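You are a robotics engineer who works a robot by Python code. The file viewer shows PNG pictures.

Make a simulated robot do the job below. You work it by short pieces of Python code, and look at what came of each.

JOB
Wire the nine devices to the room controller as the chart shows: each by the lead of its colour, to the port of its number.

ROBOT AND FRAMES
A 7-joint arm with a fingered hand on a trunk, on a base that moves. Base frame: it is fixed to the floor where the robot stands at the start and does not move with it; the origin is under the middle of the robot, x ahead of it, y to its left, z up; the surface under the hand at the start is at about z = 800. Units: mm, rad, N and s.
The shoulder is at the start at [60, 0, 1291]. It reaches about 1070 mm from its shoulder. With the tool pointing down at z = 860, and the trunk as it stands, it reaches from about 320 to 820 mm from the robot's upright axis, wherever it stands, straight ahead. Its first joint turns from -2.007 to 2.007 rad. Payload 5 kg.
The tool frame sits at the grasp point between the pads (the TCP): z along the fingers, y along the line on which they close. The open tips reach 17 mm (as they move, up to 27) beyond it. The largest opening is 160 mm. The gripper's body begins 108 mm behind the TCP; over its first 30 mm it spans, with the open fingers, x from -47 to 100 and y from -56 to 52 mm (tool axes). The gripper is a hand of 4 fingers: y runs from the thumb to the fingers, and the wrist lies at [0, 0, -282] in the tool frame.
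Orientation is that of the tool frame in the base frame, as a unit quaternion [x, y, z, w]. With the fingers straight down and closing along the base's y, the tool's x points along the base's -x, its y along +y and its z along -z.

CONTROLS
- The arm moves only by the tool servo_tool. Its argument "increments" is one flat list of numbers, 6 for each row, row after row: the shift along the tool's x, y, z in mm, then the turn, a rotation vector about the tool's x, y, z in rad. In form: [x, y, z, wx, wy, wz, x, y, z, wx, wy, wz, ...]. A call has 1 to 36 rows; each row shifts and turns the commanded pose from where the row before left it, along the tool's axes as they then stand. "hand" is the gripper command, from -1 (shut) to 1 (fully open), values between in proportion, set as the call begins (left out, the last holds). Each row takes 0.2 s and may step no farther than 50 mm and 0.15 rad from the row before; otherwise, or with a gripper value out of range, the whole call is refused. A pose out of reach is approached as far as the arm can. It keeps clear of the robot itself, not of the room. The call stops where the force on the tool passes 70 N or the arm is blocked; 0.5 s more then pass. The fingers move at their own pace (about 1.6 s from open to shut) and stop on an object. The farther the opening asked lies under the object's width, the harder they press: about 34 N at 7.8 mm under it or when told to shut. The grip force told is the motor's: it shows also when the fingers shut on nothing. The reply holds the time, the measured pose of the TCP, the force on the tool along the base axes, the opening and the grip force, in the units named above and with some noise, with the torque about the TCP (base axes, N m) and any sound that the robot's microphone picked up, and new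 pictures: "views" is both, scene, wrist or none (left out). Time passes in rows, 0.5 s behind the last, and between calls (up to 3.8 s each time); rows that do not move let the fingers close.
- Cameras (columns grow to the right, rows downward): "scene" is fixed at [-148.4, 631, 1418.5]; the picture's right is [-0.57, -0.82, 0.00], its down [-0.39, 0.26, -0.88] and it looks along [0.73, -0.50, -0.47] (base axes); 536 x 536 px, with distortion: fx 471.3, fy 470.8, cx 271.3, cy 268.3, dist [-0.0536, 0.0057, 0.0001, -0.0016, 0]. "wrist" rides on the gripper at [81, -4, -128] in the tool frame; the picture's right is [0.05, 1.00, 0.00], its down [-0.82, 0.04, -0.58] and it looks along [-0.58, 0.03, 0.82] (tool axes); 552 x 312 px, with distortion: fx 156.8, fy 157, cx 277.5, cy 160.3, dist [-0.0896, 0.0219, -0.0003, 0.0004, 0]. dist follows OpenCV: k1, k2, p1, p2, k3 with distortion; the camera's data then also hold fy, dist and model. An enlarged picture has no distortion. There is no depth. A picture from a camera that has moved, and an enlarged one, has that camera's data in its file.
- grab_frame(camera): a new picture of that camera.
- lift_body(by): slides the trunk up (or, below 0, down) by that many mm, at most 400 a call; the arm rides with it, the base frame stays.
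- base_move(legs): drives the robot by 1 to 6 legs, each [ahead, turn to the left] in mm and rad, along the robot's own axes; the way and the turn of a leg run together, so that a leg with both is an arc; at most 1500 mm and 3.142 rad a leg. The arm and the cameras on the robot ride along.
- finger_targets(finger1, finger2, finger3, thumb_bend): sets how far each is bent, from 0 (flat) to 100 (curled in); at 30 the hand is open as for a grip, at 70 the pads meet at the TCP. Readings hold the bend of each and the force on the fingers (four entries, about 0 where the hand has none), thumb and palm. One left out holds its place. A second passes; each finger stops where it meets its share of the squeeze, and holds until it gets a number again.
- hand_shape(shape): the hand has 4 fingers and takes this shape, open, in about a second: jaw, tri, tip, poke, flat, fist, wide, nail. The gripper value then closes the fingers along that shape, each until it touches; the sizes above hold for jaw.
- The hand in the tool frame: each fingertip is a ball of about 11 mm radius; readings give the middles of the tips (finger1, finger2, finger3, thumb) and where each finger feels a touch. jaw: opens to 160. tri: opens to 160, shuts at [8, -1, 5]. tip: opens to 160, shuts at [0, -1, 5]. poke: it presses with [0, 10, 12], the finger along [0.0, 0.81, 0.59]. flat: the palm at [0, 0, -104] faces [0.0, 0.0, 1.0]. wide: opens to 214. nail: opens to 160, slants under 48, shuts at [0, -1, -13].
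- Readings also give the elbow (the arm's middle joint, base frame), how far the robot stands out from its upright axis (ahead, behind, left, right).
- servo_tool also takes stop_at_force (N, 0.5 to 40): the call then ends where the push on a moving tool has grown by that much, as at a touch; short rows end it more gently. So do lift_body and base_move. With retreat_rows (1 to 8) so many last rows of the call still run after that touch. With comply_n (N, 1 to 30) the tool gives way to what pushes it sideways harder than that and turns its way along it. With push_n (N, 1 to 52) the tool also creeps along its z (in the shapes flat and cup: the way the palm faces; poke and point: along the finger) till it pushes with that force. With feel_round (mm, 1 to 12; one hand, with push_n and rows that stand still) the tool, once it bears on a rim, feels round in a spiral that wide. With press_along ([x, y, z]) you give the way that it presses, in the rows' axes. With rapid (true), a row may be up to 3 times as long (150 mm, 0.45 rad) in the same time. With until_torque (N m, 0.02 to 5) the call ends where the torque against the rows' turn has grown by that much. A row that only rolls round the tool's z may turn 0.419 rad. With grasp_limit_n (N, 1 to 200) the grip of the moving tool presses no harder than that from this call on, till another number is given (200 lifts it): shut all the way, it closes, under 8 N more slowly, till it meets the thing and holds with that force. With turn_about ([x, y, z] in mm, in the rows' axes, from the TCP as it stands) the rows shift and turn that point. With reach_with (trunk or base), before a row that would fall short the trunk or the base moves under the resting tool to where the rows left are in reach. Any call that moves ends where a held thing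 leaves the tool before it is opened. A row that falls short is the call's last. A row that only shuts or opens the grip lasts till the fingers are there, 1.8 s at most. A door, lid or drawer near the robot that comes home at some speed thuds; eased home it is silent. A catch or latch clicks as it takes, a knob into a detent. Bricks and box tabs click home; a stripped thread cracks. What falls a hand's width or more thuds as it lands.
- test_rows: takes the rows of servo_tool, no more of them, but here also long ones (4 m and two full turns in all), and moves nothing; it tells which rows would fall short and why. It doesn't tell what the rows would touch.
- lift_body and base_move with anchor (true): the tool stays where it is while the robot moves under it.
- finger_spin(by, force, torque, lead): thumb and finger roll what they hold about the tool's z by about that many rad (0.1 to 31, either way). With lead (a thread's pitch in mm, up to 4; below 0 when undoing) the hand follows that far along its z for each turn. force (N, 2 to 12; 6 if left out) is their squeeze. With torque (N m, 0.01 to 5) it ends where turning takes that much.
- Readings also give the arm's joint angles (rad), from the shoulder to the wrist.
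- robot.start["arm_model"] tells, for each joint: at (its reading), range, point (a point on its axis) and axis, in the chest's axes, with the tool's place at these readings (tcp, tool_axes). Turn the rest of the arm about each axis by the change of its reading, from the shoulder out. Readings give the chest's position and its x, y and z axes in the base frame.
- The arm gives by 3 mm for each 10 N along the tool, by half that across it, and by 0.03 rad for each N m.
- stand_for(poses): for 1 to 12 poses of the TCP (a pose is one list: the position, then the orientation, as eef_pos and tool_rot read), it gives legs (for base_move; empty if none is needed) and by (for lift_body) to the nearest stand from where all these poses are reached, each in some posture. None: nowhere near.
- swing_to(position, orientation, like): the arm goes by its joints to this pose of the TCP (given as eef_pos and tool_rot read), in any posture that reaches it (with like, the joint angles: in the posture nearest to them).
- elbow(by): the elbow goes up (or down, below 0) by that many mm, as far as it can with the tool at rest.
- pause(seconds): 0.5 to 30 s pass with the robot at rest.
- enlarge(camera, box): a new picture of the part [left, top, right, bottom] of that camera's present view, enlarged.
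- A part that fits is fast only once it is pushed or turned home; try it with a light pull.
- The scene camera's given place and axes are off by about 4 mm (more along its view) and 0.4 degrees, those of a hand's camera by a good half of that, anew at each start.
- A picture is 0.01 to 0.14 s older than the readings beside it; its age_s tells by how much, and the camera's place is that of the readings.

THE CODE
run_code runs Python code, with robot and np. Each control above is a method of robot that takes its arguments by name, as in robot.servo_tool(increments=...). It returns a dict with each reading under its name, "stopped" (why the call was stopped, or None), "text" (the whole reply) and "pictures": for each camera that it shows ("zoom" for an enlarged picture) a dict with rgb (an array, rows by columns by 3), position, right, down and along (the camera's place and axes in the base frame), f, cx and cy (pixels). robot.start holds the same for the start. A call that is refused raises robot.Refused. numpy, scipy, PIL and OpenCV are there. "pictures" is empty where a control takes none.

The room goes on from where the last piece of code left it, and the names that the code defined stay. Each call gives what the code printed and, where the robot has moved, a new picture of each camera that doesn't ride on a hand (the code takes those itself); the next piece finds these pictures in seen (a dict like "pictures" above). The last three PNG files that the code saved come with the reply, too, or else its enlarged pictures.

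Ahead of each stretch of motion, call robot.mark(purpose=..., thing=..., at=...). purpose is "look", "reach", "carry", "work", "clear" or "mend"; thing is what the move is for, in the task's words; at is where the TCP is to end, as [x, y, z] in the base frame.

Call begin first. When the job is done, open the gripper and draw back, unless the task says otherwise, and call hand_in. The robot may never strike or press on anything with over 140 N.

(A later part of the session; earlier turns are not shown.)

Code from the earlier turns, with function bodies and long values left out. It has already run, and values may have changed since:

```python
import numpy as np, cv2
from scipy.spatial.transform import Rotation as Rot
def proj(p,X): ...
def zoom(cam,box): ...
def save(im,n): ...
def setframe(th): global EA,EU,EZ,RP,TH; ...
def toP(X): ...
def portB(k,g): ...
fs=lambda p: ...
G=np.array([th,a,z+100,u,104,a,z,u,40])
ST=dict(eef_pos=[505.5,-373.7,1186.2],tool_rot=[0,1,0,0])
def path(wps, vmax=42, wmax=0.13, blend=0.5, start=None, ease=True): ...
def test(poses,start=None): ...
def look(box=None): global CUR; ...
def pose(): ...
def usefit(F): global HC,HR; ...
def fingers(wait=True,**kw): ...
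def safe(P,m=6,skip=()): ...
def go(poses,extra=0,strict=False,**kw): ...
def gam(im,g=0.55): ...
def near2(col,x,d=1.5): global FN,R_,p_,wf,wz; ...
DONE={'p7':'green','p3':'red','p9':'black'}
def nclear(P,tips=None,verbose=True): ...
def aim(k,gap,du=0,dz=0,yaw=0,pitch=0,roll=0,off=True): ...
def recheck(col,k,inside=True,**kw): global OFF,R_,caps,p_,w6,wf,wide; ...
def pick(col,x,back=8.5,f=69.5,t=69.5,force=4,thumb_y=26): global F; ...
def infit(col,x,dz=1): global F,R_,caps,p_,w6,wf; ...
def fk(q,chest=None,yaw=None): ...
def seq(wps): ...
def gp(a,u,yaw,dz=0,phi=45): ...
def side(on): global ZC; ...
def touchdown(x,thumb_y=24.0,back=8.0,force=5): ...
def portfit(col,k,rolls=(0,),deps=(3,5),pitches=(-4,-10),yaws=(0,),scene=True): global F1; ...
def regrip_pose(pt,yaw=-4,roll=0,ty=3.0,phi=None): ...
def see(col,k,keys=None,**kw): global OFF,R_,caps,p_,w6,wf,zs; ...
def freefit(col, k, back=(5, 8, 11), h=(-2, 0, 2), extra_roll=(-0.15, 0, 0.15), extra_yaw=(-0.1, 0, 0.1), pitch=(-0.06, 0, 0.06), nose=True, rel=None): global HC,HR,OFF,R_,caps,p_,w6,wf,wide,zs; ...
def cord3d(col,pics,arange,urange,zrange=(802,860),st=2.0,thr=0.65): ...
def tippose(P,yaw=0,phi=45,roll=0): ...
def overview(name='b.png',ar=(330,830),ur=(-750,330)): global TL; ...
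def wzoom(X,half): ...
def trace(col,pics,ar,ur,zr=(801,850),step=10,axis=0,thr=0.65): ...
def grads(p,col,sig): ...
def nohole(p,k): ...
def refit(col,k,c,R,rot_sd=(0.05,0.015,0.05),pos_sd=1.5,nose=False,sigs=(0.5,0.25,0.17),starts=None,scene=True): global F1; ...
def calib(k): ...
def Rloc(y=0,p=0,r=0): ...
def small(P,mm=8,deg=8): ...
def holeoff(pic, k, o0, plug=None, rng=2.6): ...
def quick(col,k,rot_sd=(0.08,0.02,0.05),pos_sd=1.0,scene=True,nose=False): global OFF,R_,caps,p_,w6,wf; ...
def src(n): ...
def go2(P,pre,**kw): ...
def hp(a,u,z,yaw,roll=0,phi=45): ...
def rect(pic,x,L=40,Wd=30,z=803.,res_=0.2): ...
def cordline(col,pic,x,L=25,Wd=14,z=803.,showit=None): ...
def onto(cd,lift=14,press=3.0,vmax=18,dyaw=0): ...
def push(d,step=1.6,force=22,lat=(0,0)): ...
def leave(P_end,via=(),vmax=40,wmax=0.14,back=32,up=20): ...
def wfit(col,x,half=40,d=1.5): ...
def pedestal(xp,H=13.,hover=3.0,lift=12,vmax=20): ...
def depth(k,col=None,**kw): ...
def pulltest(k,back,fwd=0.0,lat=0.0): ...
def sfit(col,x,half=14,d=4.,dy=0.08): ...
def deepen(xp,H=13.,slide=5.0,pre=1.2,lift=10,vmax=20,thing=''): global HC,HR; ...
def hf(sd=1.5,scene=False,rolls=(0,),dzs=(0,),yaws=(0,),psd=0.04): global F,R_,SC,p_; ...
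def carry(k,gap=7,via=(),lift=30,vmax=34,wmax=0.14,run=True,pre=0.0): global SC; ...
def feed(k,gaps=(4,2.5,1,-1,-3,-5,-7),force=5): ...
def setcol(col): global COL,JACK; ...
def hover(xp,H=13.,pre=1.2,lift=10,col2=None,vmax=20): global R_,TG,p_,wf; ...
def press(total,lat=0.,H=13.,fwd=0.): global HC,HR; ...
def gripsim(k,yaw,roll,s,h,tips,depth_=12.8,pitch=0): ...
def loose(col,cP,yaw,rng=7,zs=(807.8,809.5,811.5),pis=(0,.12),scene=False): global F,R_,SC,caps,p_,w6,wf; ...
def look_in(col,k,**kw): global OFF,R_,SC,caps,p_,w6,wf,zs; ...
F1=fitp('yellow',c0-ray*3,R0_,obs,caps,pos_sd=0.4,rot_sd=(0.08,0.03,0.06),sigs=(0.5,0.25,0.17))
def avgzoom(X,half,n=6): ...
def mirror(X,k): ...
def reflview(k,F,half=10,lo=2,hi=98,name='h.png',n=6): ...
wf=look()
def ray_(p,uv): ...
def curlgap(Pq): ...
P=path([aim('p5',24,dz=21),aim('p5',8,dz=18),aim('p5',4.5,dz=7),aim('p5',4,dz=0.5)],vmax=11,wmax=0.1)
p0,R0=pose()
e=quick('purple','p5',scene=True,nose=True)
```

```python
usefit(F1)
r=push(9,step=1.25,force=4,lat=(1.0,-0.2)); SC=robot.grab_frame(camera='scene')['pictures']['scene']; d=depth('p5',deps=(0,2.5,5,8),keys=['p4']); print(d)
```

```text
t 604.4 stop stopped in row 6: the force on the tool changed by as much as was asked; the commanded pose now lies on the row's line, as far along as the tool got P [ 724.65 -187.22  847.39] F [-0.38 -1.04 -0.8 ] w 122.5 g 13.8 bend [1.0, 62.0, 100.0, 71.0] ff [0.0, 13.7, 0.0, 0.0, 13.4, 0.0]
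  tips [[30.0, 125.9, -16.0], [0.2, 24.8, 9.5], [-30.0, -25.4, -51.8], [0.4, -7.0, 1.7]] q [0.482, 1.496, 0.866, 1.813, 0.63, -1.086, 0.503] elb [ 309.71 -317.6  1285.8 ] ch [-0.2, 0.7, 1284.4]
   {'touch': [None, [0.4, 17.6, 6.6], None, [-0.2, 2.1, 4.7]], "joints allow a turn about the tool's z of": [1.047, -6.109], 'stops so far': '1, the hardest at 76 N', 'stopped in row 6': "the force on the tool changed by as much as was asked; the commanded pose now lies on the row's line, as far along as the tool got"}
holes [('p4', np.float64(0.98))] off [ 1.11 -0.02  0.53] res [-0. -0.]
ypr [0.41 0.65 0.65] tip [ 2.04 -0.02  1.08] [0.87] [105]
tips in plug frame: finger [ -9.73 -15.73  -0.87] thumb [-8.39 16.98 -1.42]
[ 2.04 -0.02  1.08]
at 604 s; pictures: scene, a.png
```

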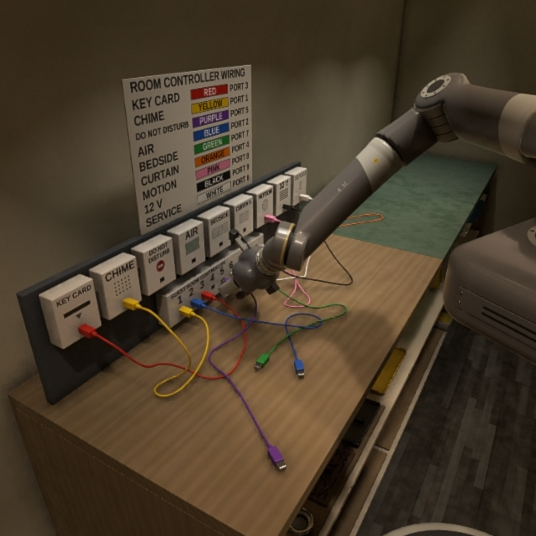

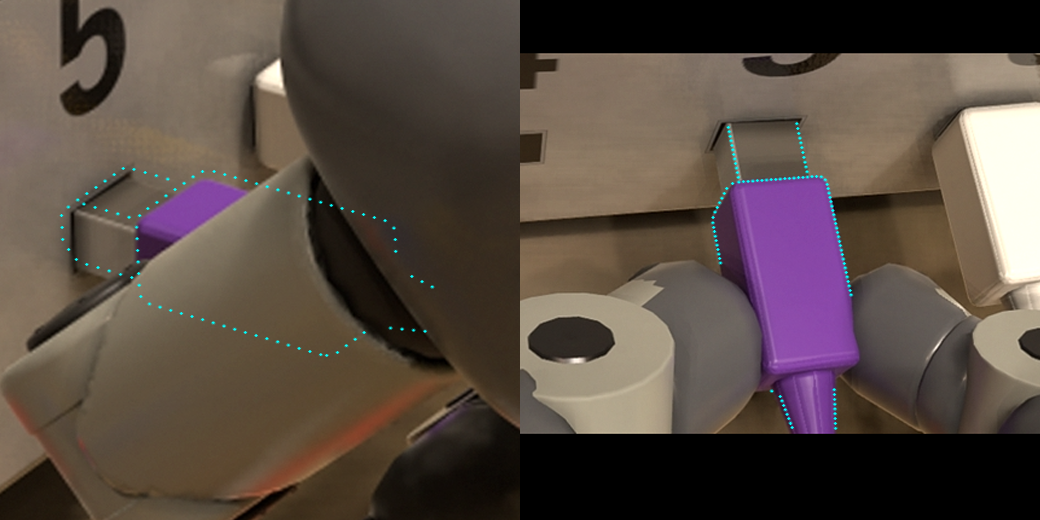

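```python
r=push(8.5,step=1.4,force=9,lat=(0.2,0.0)); SC=robot.grab_frame(camera='scene')['pictures']['scene']; d=depth('p5',deps=(2.5,5,8),keys=['p4']); print(d)
u_,v_=proj(wf,portB('p5',G)-EA*15); z2=zoom('wrist',[u_-30,v_-20,u_+62,v_+32])['rgb']; save(cv2.resize(z2,None,fx=1.8,fy=1.8),'b.png')
```

```text
t 606.1 stop None P [ 730.57 -186.7   847.17] F [-8.52  0.69  0.6 ] w 121.7 g 14.0 bend [1.0, 61.0, 100.0, 72.0] ff [0.0, 14.0, 0.0, 0.0, 14.5, 0.1]
  tips [[30.0, 125.9, -16.0], [0.7, 25.9, 10.4], [-30.0, -25.4, -51.8], [0.4, -7.0, 1.7]] q [0.468, 1.496, 0.864, 1.792, 0.642, -1.077, 0.494] elb [ 313.76 -316.52 1290.2 ] ch [-0.9, 0.6, 1284.4]
   {'touch': [None, [0.2, 18.8, 6.6], None, [-0.1, 2.9, 5.2]], "joints allow a turn about the tool's z of": [1.222, -6.109], 'stops so far': '1, the hardest at 76 N'}
holes [('p4', np.float64(1.0))] off [ 0.61 -0.12  0.28] res [ 0. -0.]
ypr [ 0.22  1.08 -0.23] tip [ 6.19 -0.1   1.09] [0.88] [107]
tips in plug frame: finger [ -7.77 -16.68  -1.88] thumb [-7.12 17.35 -1.87]
[ 6.19 -0.1   1.09]
at 606 s; pictures: scene, a.png, b.png
```

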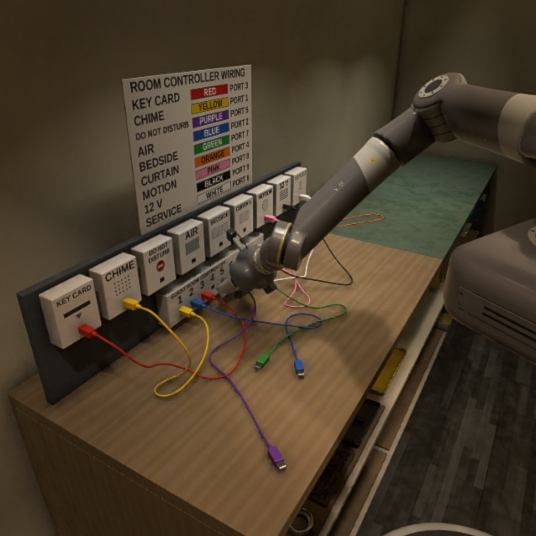

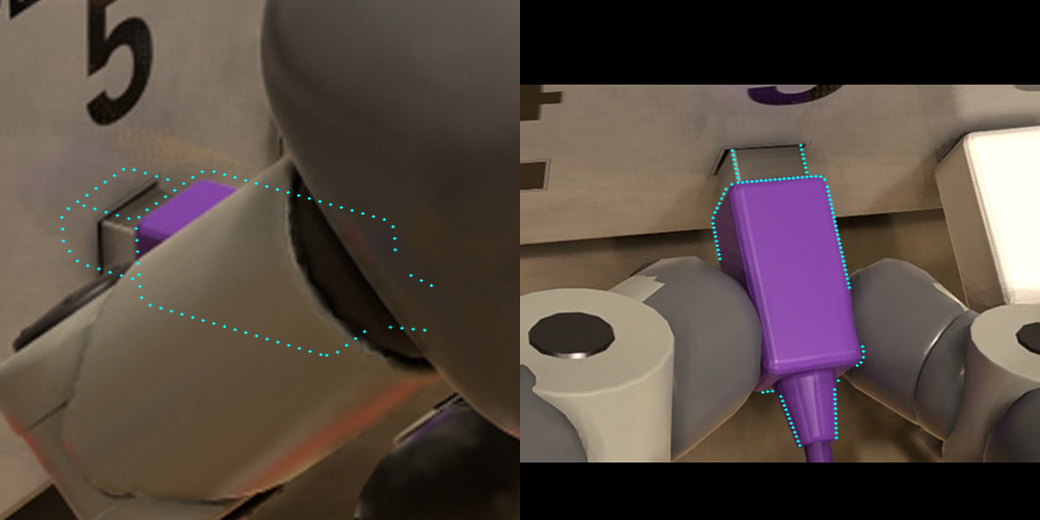

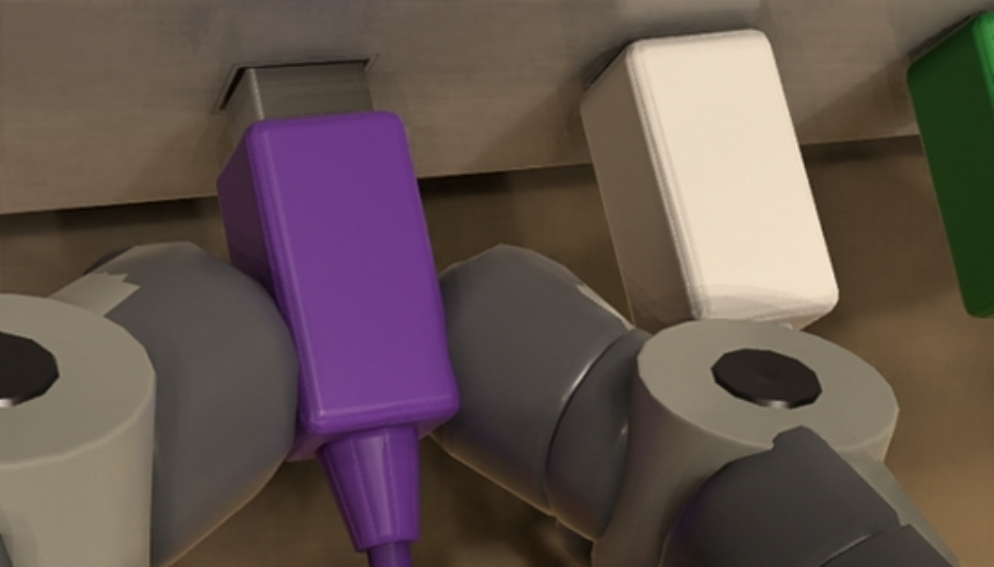

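```python
r=push(7.5,step=1.3,force=10,lat=(0.4,0.0)); SC=robot.grab_frame(camera='scene')['pictures']['scene']; d=depth('p5',deps=(8,10,11.5,12.8),keys=['p4']); print(d)
u_,v_=proj(wf,portB('p5',G)-EA*15); z2=zoom('wrist',[u_-30,v_-20,u_+62,v_+32])['rgb']; save(cv2.resize(z2,None,fx=1.8,fy=1.8),'b.png')
```

```text
t 607.6 stop None P [ 736.73 -185.96  846.51] F [-10.82  -0.21  -0.3 ] w 120.6 g 15.3 bend [1.0, 61.0, 100.0, 73.0] ff [0.0, 14.8, 0.0, 0.0, 14.8, 0.1]
  tips [[30.0, 125.9, -16.0], [-0.1, 26.8, 10.1], [-30.0, -25.4, -51.8], [-0.1, -5.1, 1.2]] q [0.454, 1.496, 0.866, 1.777, 0.653, -1.068, 0.489] elb [ 318.96 -313.22 1287.8 ] ch [-0.9, 0.6, 1284.4]
   {'touch': [None, [0.6, 20.4, 7.7], None, [0.0, 4.3, 4.5]], "joints allow a turn about the tool's z of": [1.222, -6.109], 'stops so far': '1, the hardest at 76 N'}
holes [('p4', np.float64(0.98))] off [0.17 0.5  0.03] res [-0. -0.]
ypr [-0.37  1.31  0.97] tip [10.66 -0.35  0.47] [0.94] [105]
tips in plug frame: finger [ -7.23 -16.25  -2.16] thumb [-7.14 16.87 -2.39]
[10.66 -0.35  0.47]
at 608 s; pictures: scene, a.png, b.png
```

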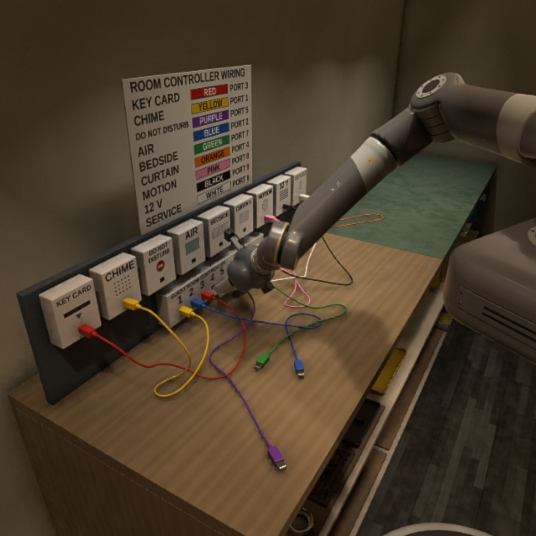

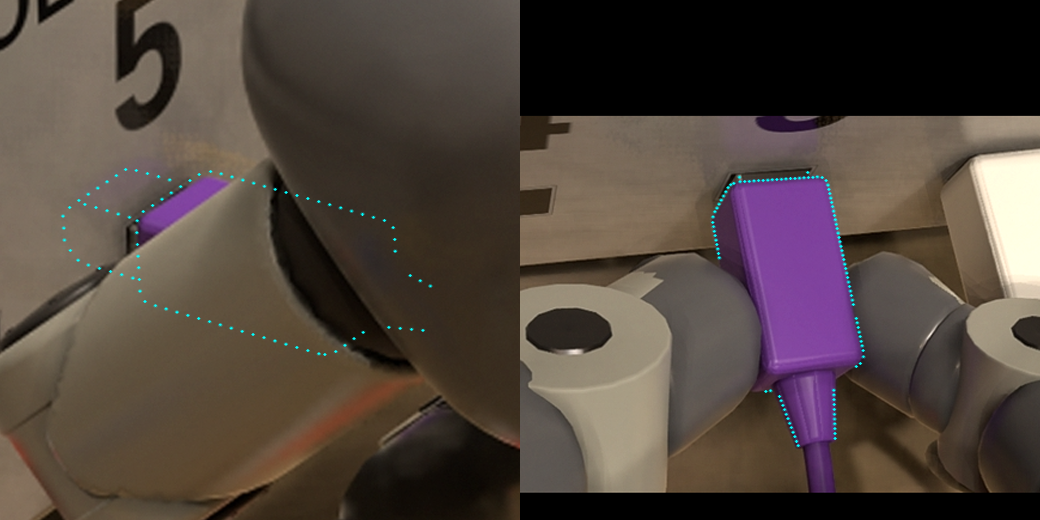

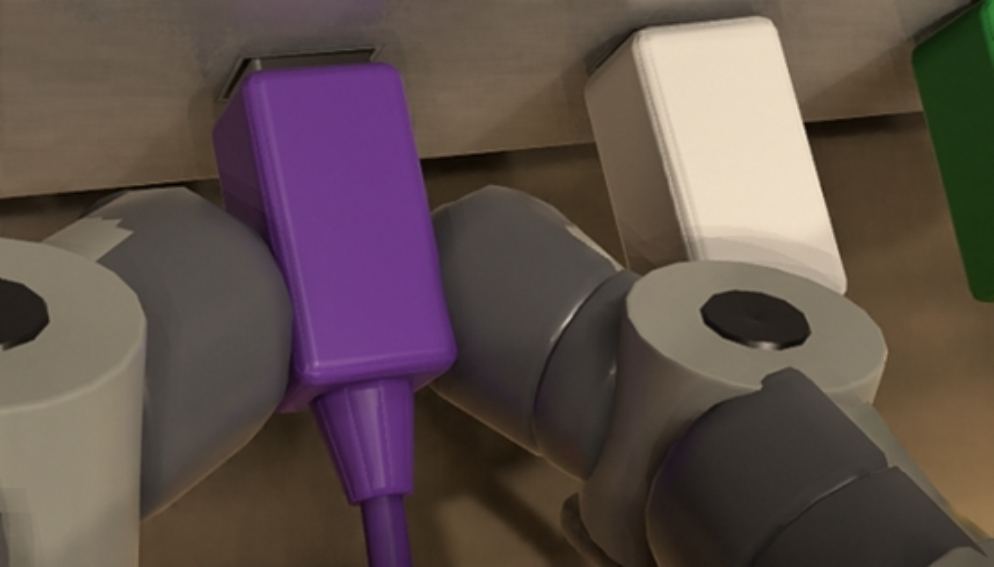

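```python
r=push(3.4,step=1.2,force=7,lat=(0.2,0.0)); SC=robot.grab_frame(camera='scene')['pictures']['scene']; d=depth('p5',deps=(10,11.5,12.8),keys=['p4']); print(d)
u_,v_=proj(wf,portB('p5',G)-EA*15); z2=zoom('wrist',[u_-30,v_-20,u_+62,v_+32])['rgb']; save(cv2.resize(z2,None,fx=1.8,fy=1.8),'b.png')
```

```text
t 608.5 stop None P [ 737.49 -184.59  846.47] F [-14.63   1.8   -0.9 ] w 120.2 g 15.5 bend [1.0, 61.0, 100.0, 73.0] ff [0.1, 14.9, 0.1, 0.0, 16.1, 0.0]
  tips [[30.0, 125.9, -16.0], [-0.1, 26.8, 10.1], [-30.0, -25.4, -51.8], [-0.1, -5.1, 1.2]] q [0.449, 1.496, 0.866, 1.766, 0.656, -1.061, 0.485] elb [ 319.56 -308.42 1286.2 ] ch [-2.0, -0.4, 1283.1]
   {'touch': [None, [0.5, 20.2, 8.0], None, [-0.5, 4.1, 4.4]], "joints allow a turn about the tool's z of": [1.222, -6.109], 'heard': 'snap', 'stops so far': '1, the hardest at 76 N'}
holes [('p4', np.float64(0.95))] off [ 1.65 -0.78  0.56] res [ 0. -0.]
ypr [-0.19  1.6   3.59] tip [12.41 -0.53  0.09] [0.94] [67]
tips in plug frame: finger [ -6.83 -15.9   -0.82] thumb [-6.59 17.18 -2.46]
[12.41 -0.53  0.09]
at 609 s; pictures: scene, a.png, b.png
```

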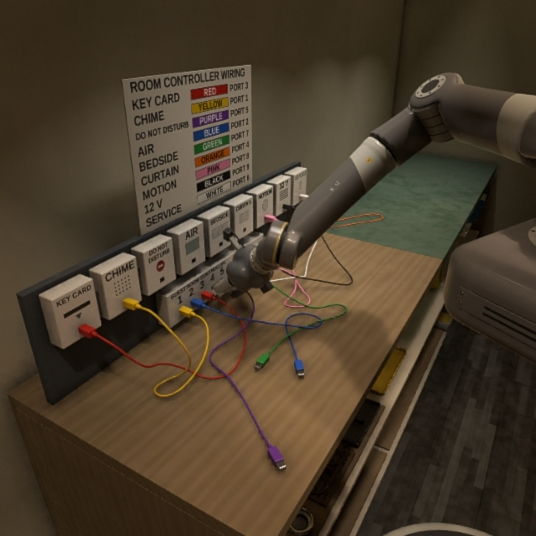

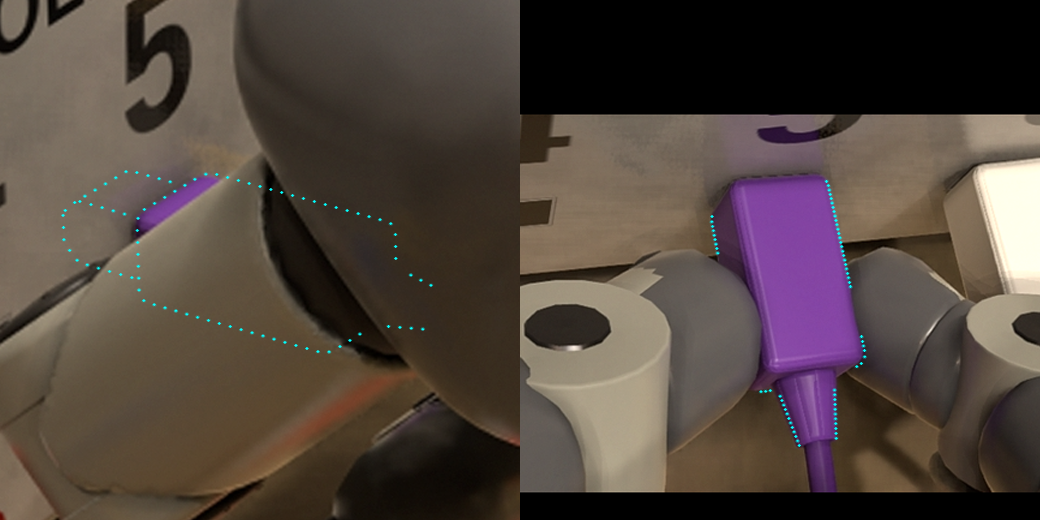

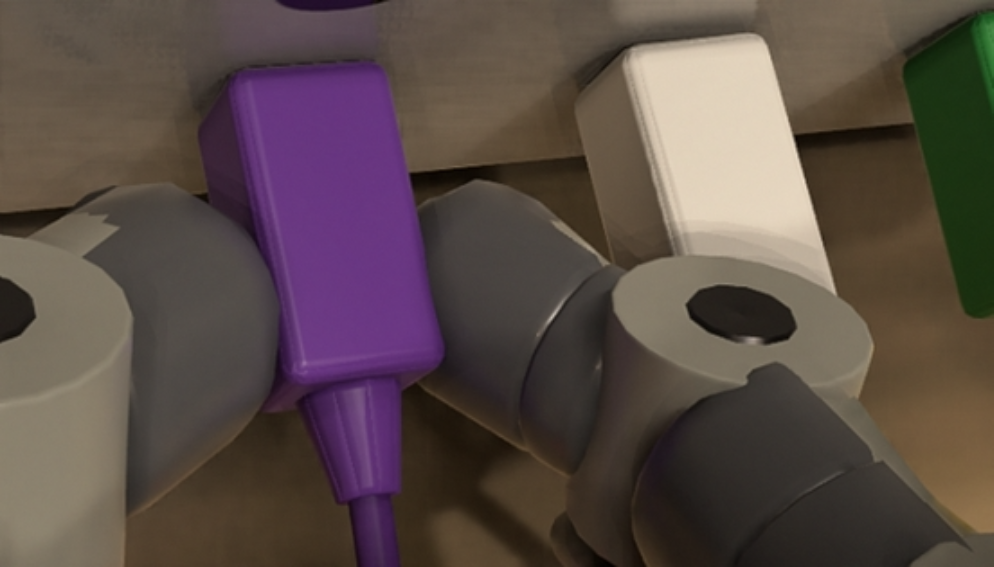

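```python
p0,R0=pose(); r=go([(p0-EA*d_,R0) for d_ in (4,7,8.8)],extra=2); print(toP(np.array(r['mean force'])))
d=depth('p5',deps=(11.5,12.8),keys=['p4'],yaws=(0,)); print(d)
```

```text
t 609.6 stop None P [ 736.88 -185.72  846.69] F [-0.78  0.7  -1.6 ] w 120.8 g 13.1 bend [1.0, 61.0, 100.0, 73.0] ff [0.0, 13.1, 0.0, 0.1, 13.7, 0.0]
  tips [[30.0, 125.9, -16.0], [-0.1, 26.8, 10.1], [-30.0, -25.4, -51.8], [-0.1, -5.1, 1.2]] q [0.457, 1.496, 0.864, 1.777, 0.641, -1.063, 0.492] elb [ 316.93 -308.61 1291.3 ] ch [0.2, 0.6, 1284.5]
   {'mean force': [-0.49, -0.18, -1.59], 'touch': [None, [0.0, 20.0, 8.2], None, [-0.3, 3.9, 3.4]], "joints allow a turn about the tool's z of": [1.222, -6.109], 'stops so far': '1, the hardest at 76 N'}
[-0.52  0.05 -1.59]
holes [('p4', np.float64(0.96))] off [1.14 0.23 0.44] res [-0. -0.]
ypr [ 0.39 -0.15  3.24] tip [12.81 -0.18  0.63] [0.86] [83]
tips in plug frame: finger [ -8.4  -15.96  -0.24] thumb [-7.99 17.12 -1.75]
[12.81 -0.18  0.63]
at 610 s; pictures: scene, a.png
```

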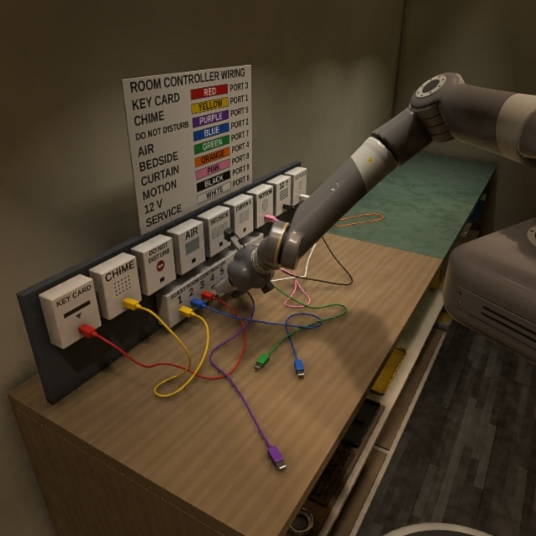

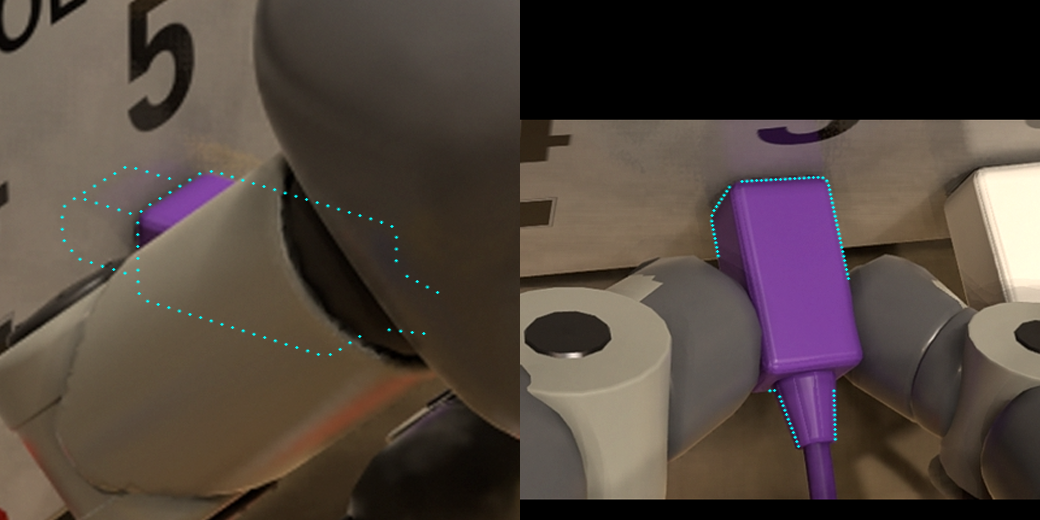

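```python
p0,R0=pose(); r=go([(p0-EA*d_-EZ*0.3,R0) for d_ in (1.2,2.2)],extra=2); print(toP(np.array(r['mean force'])))
d=depth('p5',deps=(11.5,12.8),keys=['p4'],yaws=(0,)); print(d)
```

```text
t 610.5 stop None P [ 736.39 -185.33  846.33] F [ 5.87 -0.22 -0.9 ] w 121.2 g 12.7 bend [1.0, 61.0, 100.0, 72.0] ff [0.0, 13.0, 0.1, 0.0, 13.9, 0.1]
  tips [[30.0, 125.9, -16.0], [-0.1, 26.8, 10.1], [-30.0, -25.4, -51.8], [-0.3, -6.1, 2.1]] q [0.461, 1.494, 0.862, 1.782, 0.632, -1.063, 0.494] elb [ 314.43 -312.74 1285.1 ] ch [0.5, 0.8, 1284.5]
   {'mean force': [4.82, 2.99, -1.33], 'touch': [None, [-0.3, 18.8, 7.7], None, [0.2, 3.2, 4.6]], "joints allow a turn about the tool's z of": [1.222, -6.109], 'stops so far': '1, the hardest at 76 N'}
[ 5.63  0.65 -1.33]
holes [('p4', np.float64(0.96))] off [ 1.06 -0.65  0.44] res [ 0. -0.]
ypr [-0.2   1.8   1.33] tip [12.41 -0.19  0.02] [0.92] [78]
tips in plug frame: finger [ -8.23 -16.81  -1.77] thumb [-7.58 17.02 -3.02]
[12.41 -0.19  0.02]
at 611 s; pictures: scene, a.png
```

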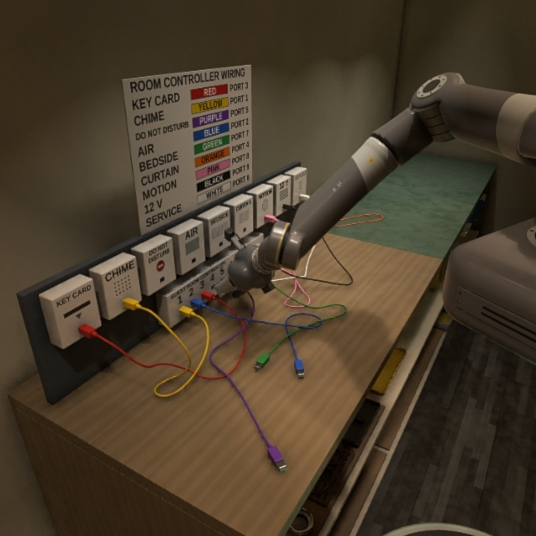

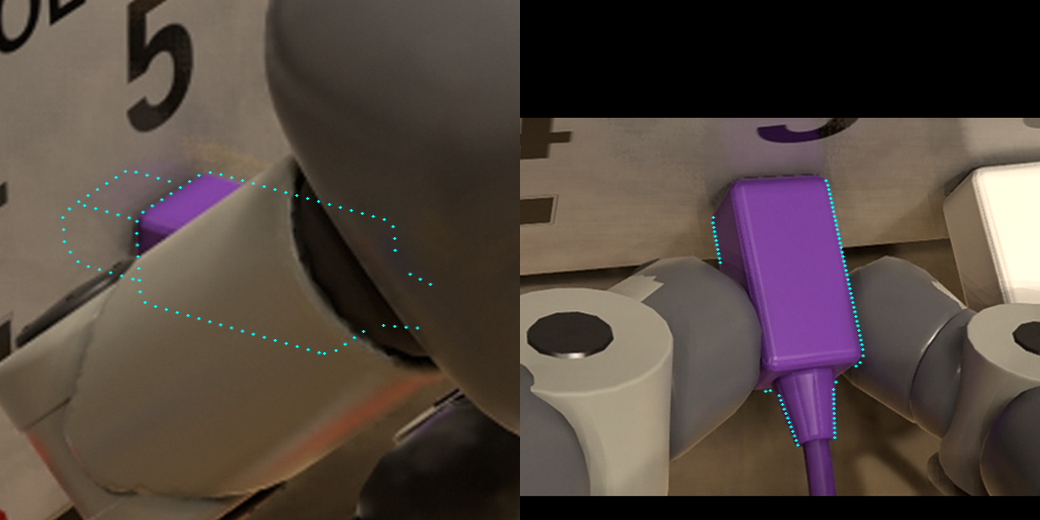

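```python
robot.mark(purpose='clear',thing='purple plug',at=[float(v) for v in pose()[0]-EA*40+EZ*35])
fingers(finger2=61,thumb_bend=68,wait=False); print(nclear(pose())); DONE['p5']='purple'
wf=look(); u_,v_=proj(wf,portB('p5',G)-EA*15); z2=zoom('wrist',[u_-46,v_-22,u_+62,v_+39])['rgb']; save(cv2.resize(z2,None,fx=1.8,fy=1.8),'a.png')
overview(ur=(-950,330),ar=(300,900))
print(ST['stands out'],ST['robot x, y, heading'],toP([ST['robot x, y, heading'][0],ST['robot x, y, heading'][1],0]))
```

```text
t 611.9 stop None P [ 733.36 -186.85  846.97] F [ 0.37 -0.62 -0.2 ] w 129.9 g 0.4 bend [1.0, 61.0, 100.0, 68.0] ff [0.1, 0.5, 0.0, 0.1, 0.1, 0.0]
  tips [[30.0, 125.9, -16.0], [0.5, 28.1, 6.7], [-30.0, -25.4, -51.8], [0.0, -15.0, 4.4]] q [0.463, 1.494, 0.862, 1.787, 0.635, -1.068, 0.497] elb [ 316.64 -313.45 1286.2 ] ch [0.0, 0.5, 1284.5]
   {'mean force': [0.55, 0.66, -0.08], 'touch': [None, [0.2, 19.6, 4.3], None, None], 'stops so far': '1, the hardest at 76 N'}
{'p3': (7.6, 'tmid'), 'p6': (2.4, 'flink')}
[796.0, 302.0, 345.0, 345.0] [-0.4, 3.0, -0.005] [0.92 2.88 0.  ]
at 612 s; pictures: scene, a.png, b.png
```

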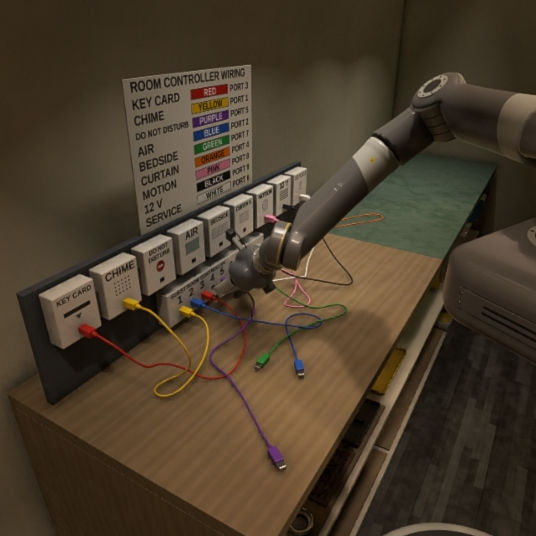

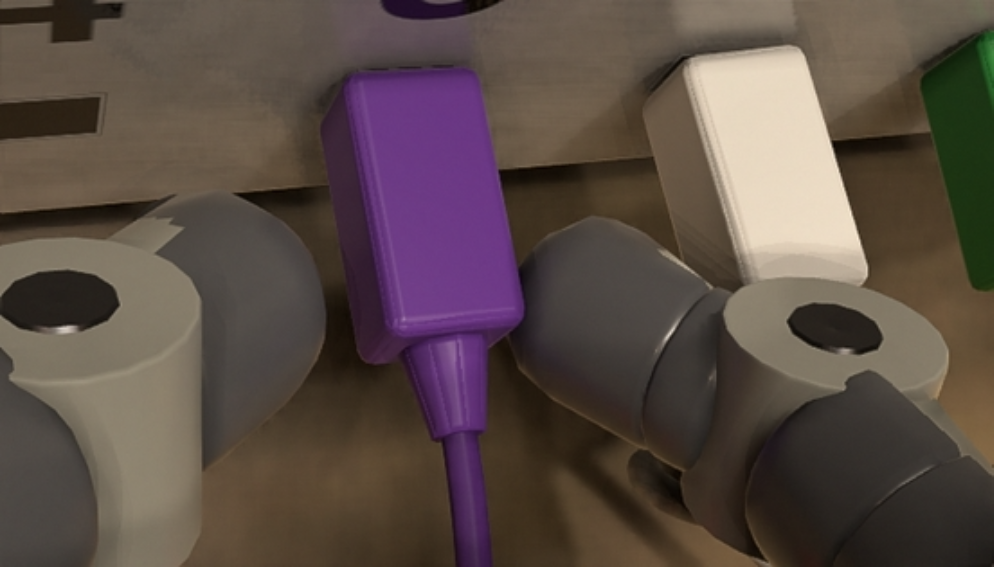

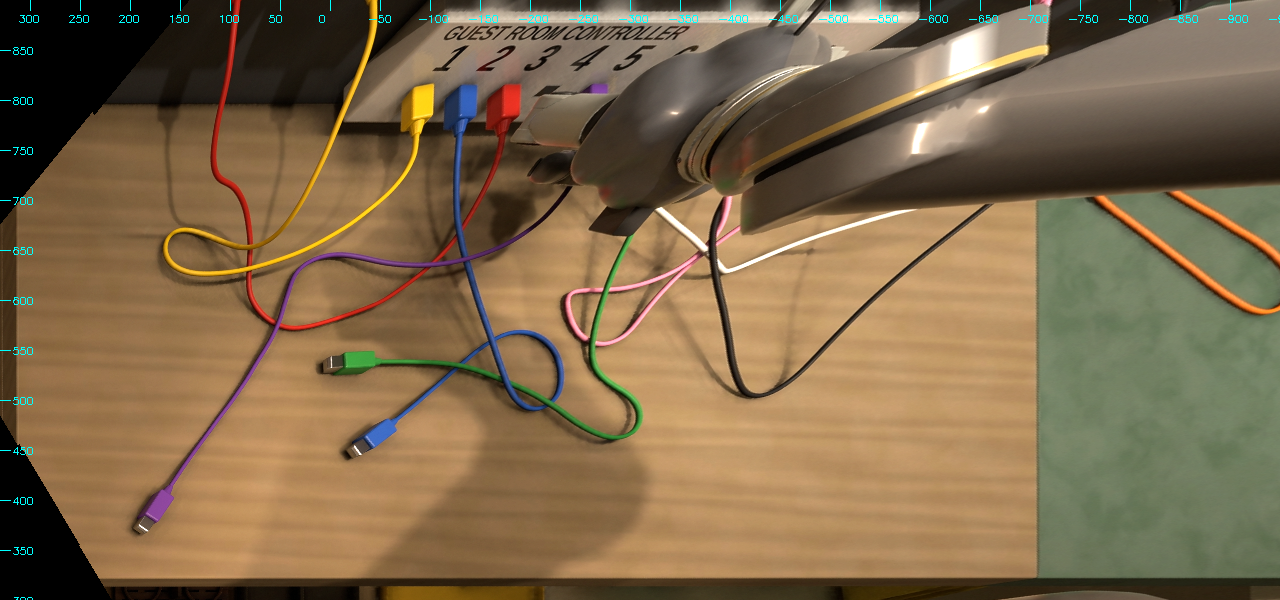

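```python
SC=robot.grab_frame(camera='scene')['pictures']['scene']
save(np.hstack([gam(zoom('scene',[296,296,536,536])['rgb'],0.5),gam(zoom('scene',[296,100,536,340])['rgb'],0.6)]),'a.png')
setcol('orange'); xo1,im1=sfit('orange',np.array([742,-722,0.9]),half=12,d=5); xo2,im2=sfit('orange',np.array([782,-748,0.9]),half=12,d=5); save(np.hstack([im1,im2]),'b.png')
def plist(Pq): return [float(v) for v in np.r_[Pq[0],Rot.from_matrix(Pq[1]).as_quat()]]
need=[gp(*xo1,dz=0),gp(*xo2,dz=14),hp(735,-150,847,-14,-13),hp(735,-295,947,-14,-13),hp(735,-90,947,-14,-13),gp(535,-20,1.61),gp(458,-40,2.1)]
for n in (2,4,7):
    r=robot.stand_for(poses=[plist(q) for q in need[:n]]); print(r['text'])
print({k:v for k,v in robot.start.items() if k not in('pictures','arm_model','text')})
```

```text
orange [ 726.86 -727.01    1.06] 60.7 [174] [0.01]
orange [ 782.06 -745.92    1.06] 60.7 [174] [0.01]
legs: [[0.0, -1.107], [838.5, 0.0], [0.0, 1.107]]
by: -100.0
legs: [[0.0, -1.107], [503.1, 0.0], [0.0, 1.107]]
by: -200.0
legs: [[0.0, -1.107], [503.1, 0.0], [0.0, 1.107]]
by: -200.0
{'stopped': None, 'time': 0.0, 'eef_pos': [505.5, -373.7, 1186.2], 'tool_rot': [0.0, 1.0, 0.0, 0.0], 'contact_force': [0.3, 0.2, 0.4], 'moment': [-0.04, 0.03, -0.02], 'gripper_width': 160.0, 'grip_force': 0.2, 'shape': 'jaw', 'bend': [30.0, 30.0, 30.0, 30.0], 'finger forces': [0.1, 0.0, 0.0, 0.0, 0.0, 0.0], 'fingertips': [[30.0, 89.3, 7.2], [0.0, 90.1, 6.7], [-30.4, 90.3, 6.6], [0.4, -92.4, 3.5]], 'joint angles': [0.883, 0.494, 0.251, 1.569, -0.494, 1.29, -2.531], 'elbow': [202.6, -162.9, 1612.6], 'trunk travel left (down, up)': [-900.0, 90.0], 'robot x, y, heading': [-0.2, 3.0, 0.002], 'stands out': [572.0, 302.0, 345.0, 482.0], 'chest position': [0.5, 0.8, 1291.0], 'chest axes': [[1.0, 0.0, 0.0], [0.0, 1.0, 0.0001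], [0.0, -0.0001, 1.0]]}
at 612 s; pictures: scene, a.png, b.png
```

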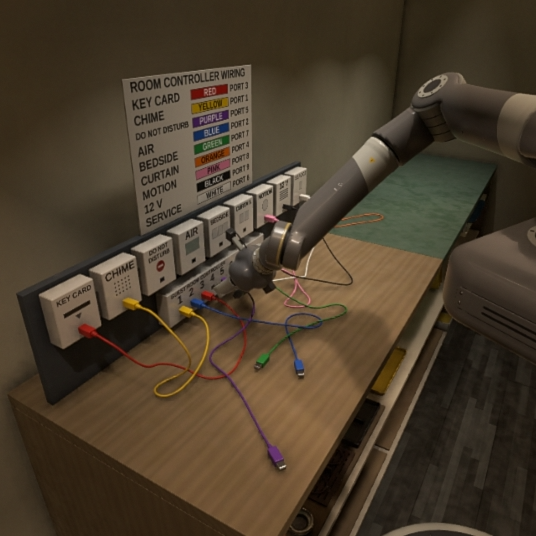

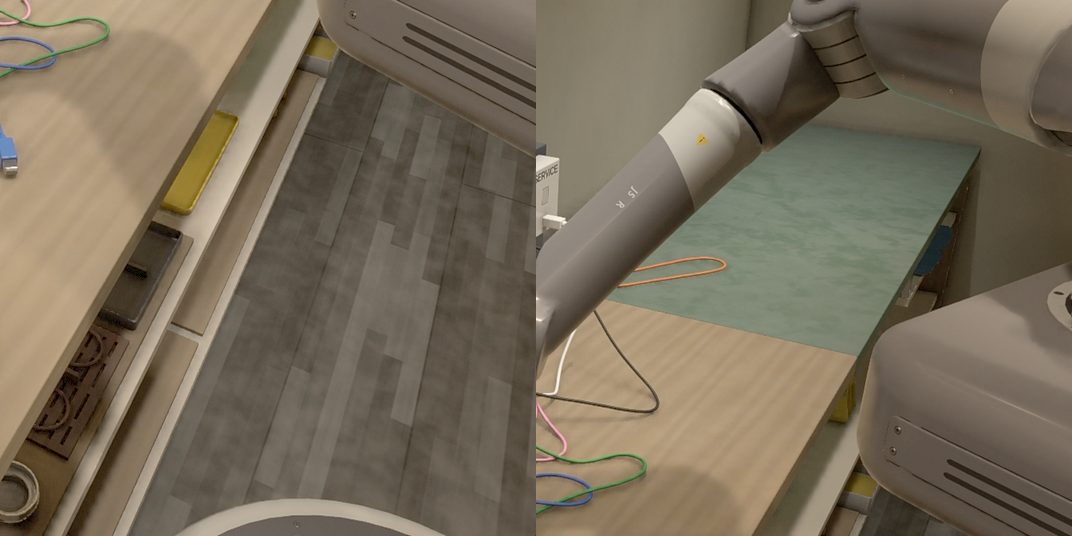

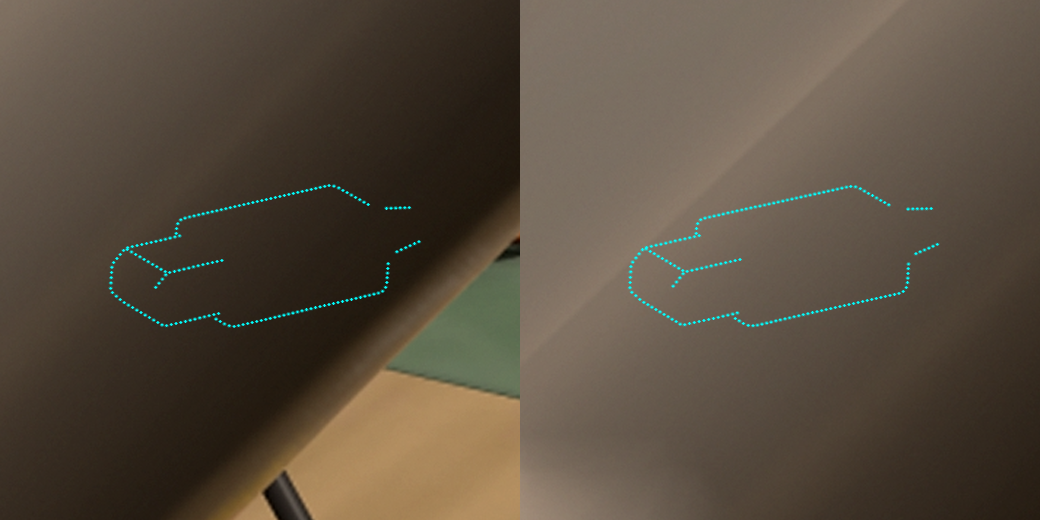

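```python
xo1=np.array([742,-722,0.9]); xo2=np.array([782,-748,0.9])
zb=fs(zoom('scene',[296,296,536,536]))
pts=[(178,535),(230,510),(305,498),(380,508),(432,535)]
for z_ in (100,200,300,400,500,600,700,800,900,1000,1100,1200):
    Q=[]
    for uv in pts:
        o,d=ray_(zb,uv); X=o+d*(z_-o[2])/d[2]; Q.append(X[:2])
    Q=np.array(Q); A_=np.c_[2*Q,np.ones(len(Q))]; s=np.linalg.lstsq(A_,(Q**2).sum(1),rcond=None)[0]
    print(z_,np.linalg.norm(Q-[0,3],axis=1).round(0),'circle',s[:2].round(0),np.sqrt(s[2]+s[0]**2+s[1]**2).round(0))
for uv in [(325,85),(240,260),(130,535)]:
    o,d=ray_(zb,uv); print('floor line',toP(o+d*(0-o[2])/d[2]))
print(robot.start['text'][:1500])
```

```text
100 [366. 384. 406. 421. 414.] circle [  53. -104.] 297.0
200 [318. 324. 335. 343. 334.] circle [ 38. -48.] 275.0
300 [277. 271. 267. 266. 255.] circle [22.  8.] 252.0
400 [248. 227. 205. 192. 177.] circle [ 7. 64.] 230.0
500 [235. 200. 158. 125. 101.] circle [ -8. 119.] 207.0
600 [241. 198. 140.  85.  44.] circle [-24. 175.] 185.0
700 [264. 220. 161. 107.  81.] circle [-39. 231.] 162.0
800 [300. 260. 209. 169. 155.] circle [-54. 287.] 140.0
900 [346. 313. 271. 241. 233.] circle [-70. 343.] 117.0
1000 [398. 371. 340. 317. 312.] circle [-85. 398.] 95.0
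1100 [454. 434. 411. 395. 392.] circle [-100.  454.] 72.0
1200 [513. 499. 484. 473. 471.] circle [-116.  510.] 50.0
floor line [  350.1  -1546.45     0.  ]
floor line [ 364.2  -877.07    0.  ]
floor line [ 348.32 -267.68    0.  ]
time: 0.0
eef_pos: [505.5, -373.7, 1186.2]
tool_rot: [0.0, 1.0, 0.0, 0.0]
contact_force: [0.3, 0.2, 0.4]
moment: [-0.04, 0.03, -0.02]
gripper_width: 160.0
grip_force: 0.2
shape: jaw
bend: [30.0, 30.0, 30.0, 30.0]
finger forces: [0.1, 0.0, 0.0, 0.0, 0.0, 0.0]
fingertips: [[30.0, 89.3, 7.2], [0.0, 90.1, 6.7], [-30.4, 90.3, 6.6], [0.4, -92.4, 3.5]]
joint angles: [0.883, 0.494, 0.251, 1.569, -0.494, 1.29, -2.531]
elbow: [202.6, -162.9, 1612.6]
trunk travel left (down, up): [-900.0, 90.0]
robot x, y, heading: [-0.2, 3.0, 0.002]
stands out: [572.0, 302.0, 345.0, 482.0]
chest position: [0.5, 0.8, 1291.0]
chest axes: [[1.0, 0.0, 0.0], [0.0, 1.0, 0.0001], [0.0, -0.0001, 1.0]]
at 612 s; pictures: 2709_zoom.png
```

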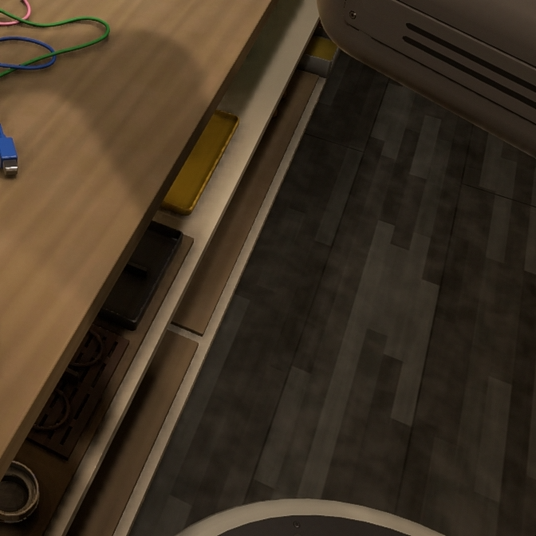

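```python
setcol('blue'); xb1,im1=sfit('blue',np.array([457,-42,np.radians(125)]))
setcol('purple'); xp2,im2=sfit('purple',np.array([388,176,np.radians(146)])); save(np.hstack([im1,im2]),'a.png')
x=xp2; E=gp(*x,dz=16); p0,R0=pose()
W=[(p0-EA*12+EZ*13,R0),(p0-EA*42+EZ*48,R0),hp(600,-120,925,25),hp(480,40,905,90),hp(400,160,860,140),E]
P=[(p0-EA*4+EZ*4-EU*0.3,R0)]; P+=path(W,vmax=36,wmax=0.14,start=P[0]); safe(P); test(P)
for q in P[:4]: print(toP(q[0]),nclear(q),round(curlgap(q),1))
test([gp(*x,dz=0),gp(*xb1,dz=14)],start=E)
```

```text
blue [461.43 -38.56   2.22] 127.0 [169] [0.83]
purple [390.41 178.64   2.53] 144.8 [179] [0.85]
{'table': (15.7, 'thtip', 24), 'ctrl': (13.4, 'thtip', 0), 'dev': (39.3, 'f1tip', 0)}
25 every row is in reach
fingertips at the last pose, as now bent (base frame): [[303.0, 456.0, 866.0], [291.0, 359.0, 828.0], [344.0, 296.0, 849.0], [286.0, 316.0, 830.0]]
[ 729.36 -187.15  850.97] {'p3': (11.9, 'tmid'), 'p6': (3.7, 'ftip'), 'p5': (0.8, 'ftip')} 10.4
[ 717.94 -186.85  863.96] {'p6': (14.6, 'ftip'), 'p5': (7.4, 'ttip')} 20.9
[ 695.72 -185.68  888.51] {} 49.6
[ 675.68 -176.01  900.54] {} 69.1
2 every row is in reach
fingertips at the last pose, as now bent (base frame): [[532.0, 117.0, 859.0], [539.0, 209.0, 808.0], [479.0, 268.0, 813.0], [541.0, 252.0, 804.0]]
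at 612 s; pictures: scene, a.png
```

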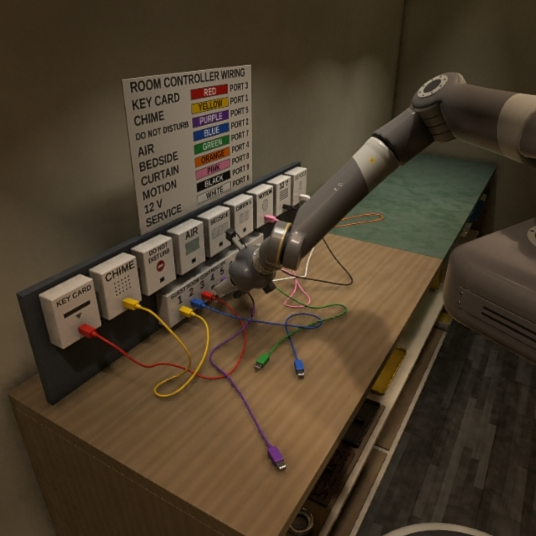

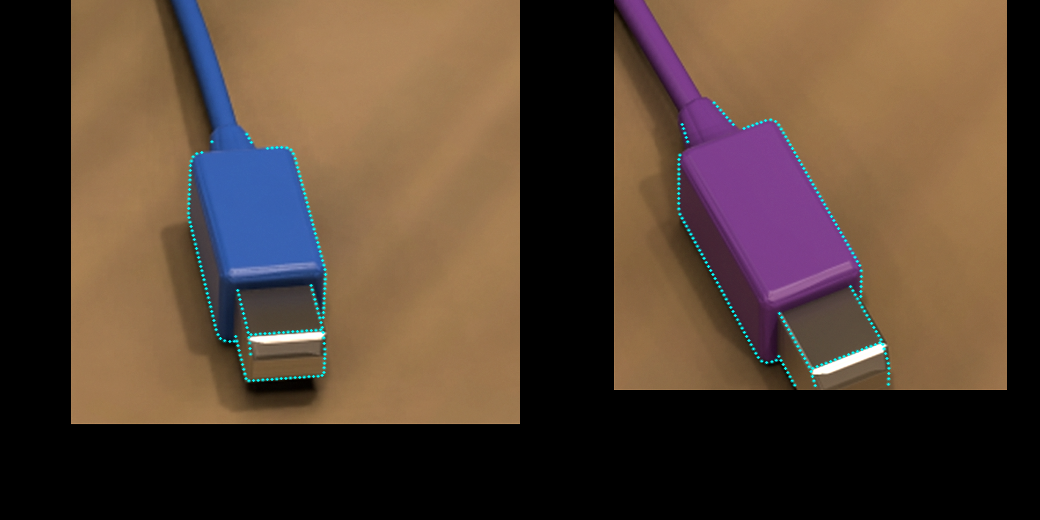

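```python
robot.mark(purpose='reach',thing='purple plug',at=[float(v) for v in E[0]])
go(P); fingers(finger2=64,thumb_bend=63.5,wait=False); x=near2('purple',x,d=2.5)
```

```text
t 617.3 stop None P [401.46 175.61 831.89] F [0.4  0.14 0.4 ] w 131.8 g 0.0 bend [1.0, 61.0, 100.0, 68.0] ff [0.0, 0.0, 0.1, 0.0, 0.0, 0.0]
  tips [[30.0, 125.9, -16.0], [-0.1, 28.6, 5.6], [-30.0, -25.4, -51.8], [-0.5, -15.9, 3.7]] q [0.007, 1.442, 0.768, 1.674, -0.735, 1.093, -0.86] elb [ 412.12 -171.94 1312.9 ] ch [-0.1, -1.2, 1293.1]
   {"joints allow a turn about the tool's z of": [5.76, -2.269], 'stops so far': '1, the hardest at 76 N'}
t 618.2 stop None P [402.89 177.21 834.13] F [-0.01  0.45 -0.1 ] w 141.2 g 0.1 bend [1.0, 64.0, 100.0, 63.0] ff [0.1, 0.0, 0.0, 0.0, 0.1, 0.0]
  tips [[30.0, 125.9, -16.0], [0.0, 22.9, 6.1], [-30.0, -25.4, -51.8], [-0.1, -25.6, 4.2]] q [0.009, 1.44, 0.768, 1.679, -0.735, 1.089, -0.857] elb [ 413.63 -171.77 1313.5 ] ch [0.0, -1.4, 1293.1]
   {'mean force': [0.13, 0.28, -0.2], 'stops so far': '1, the hardest at 76 N'}
purple [390.77 181.32   2.54] 807.7548393708109 [193] [0.88] tips in plug frame: finger [ -8.22 -26.46  22.2 ] thumb [-9.15 22.06 23.21]
at 618 s; pictures: scene, a.png
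```

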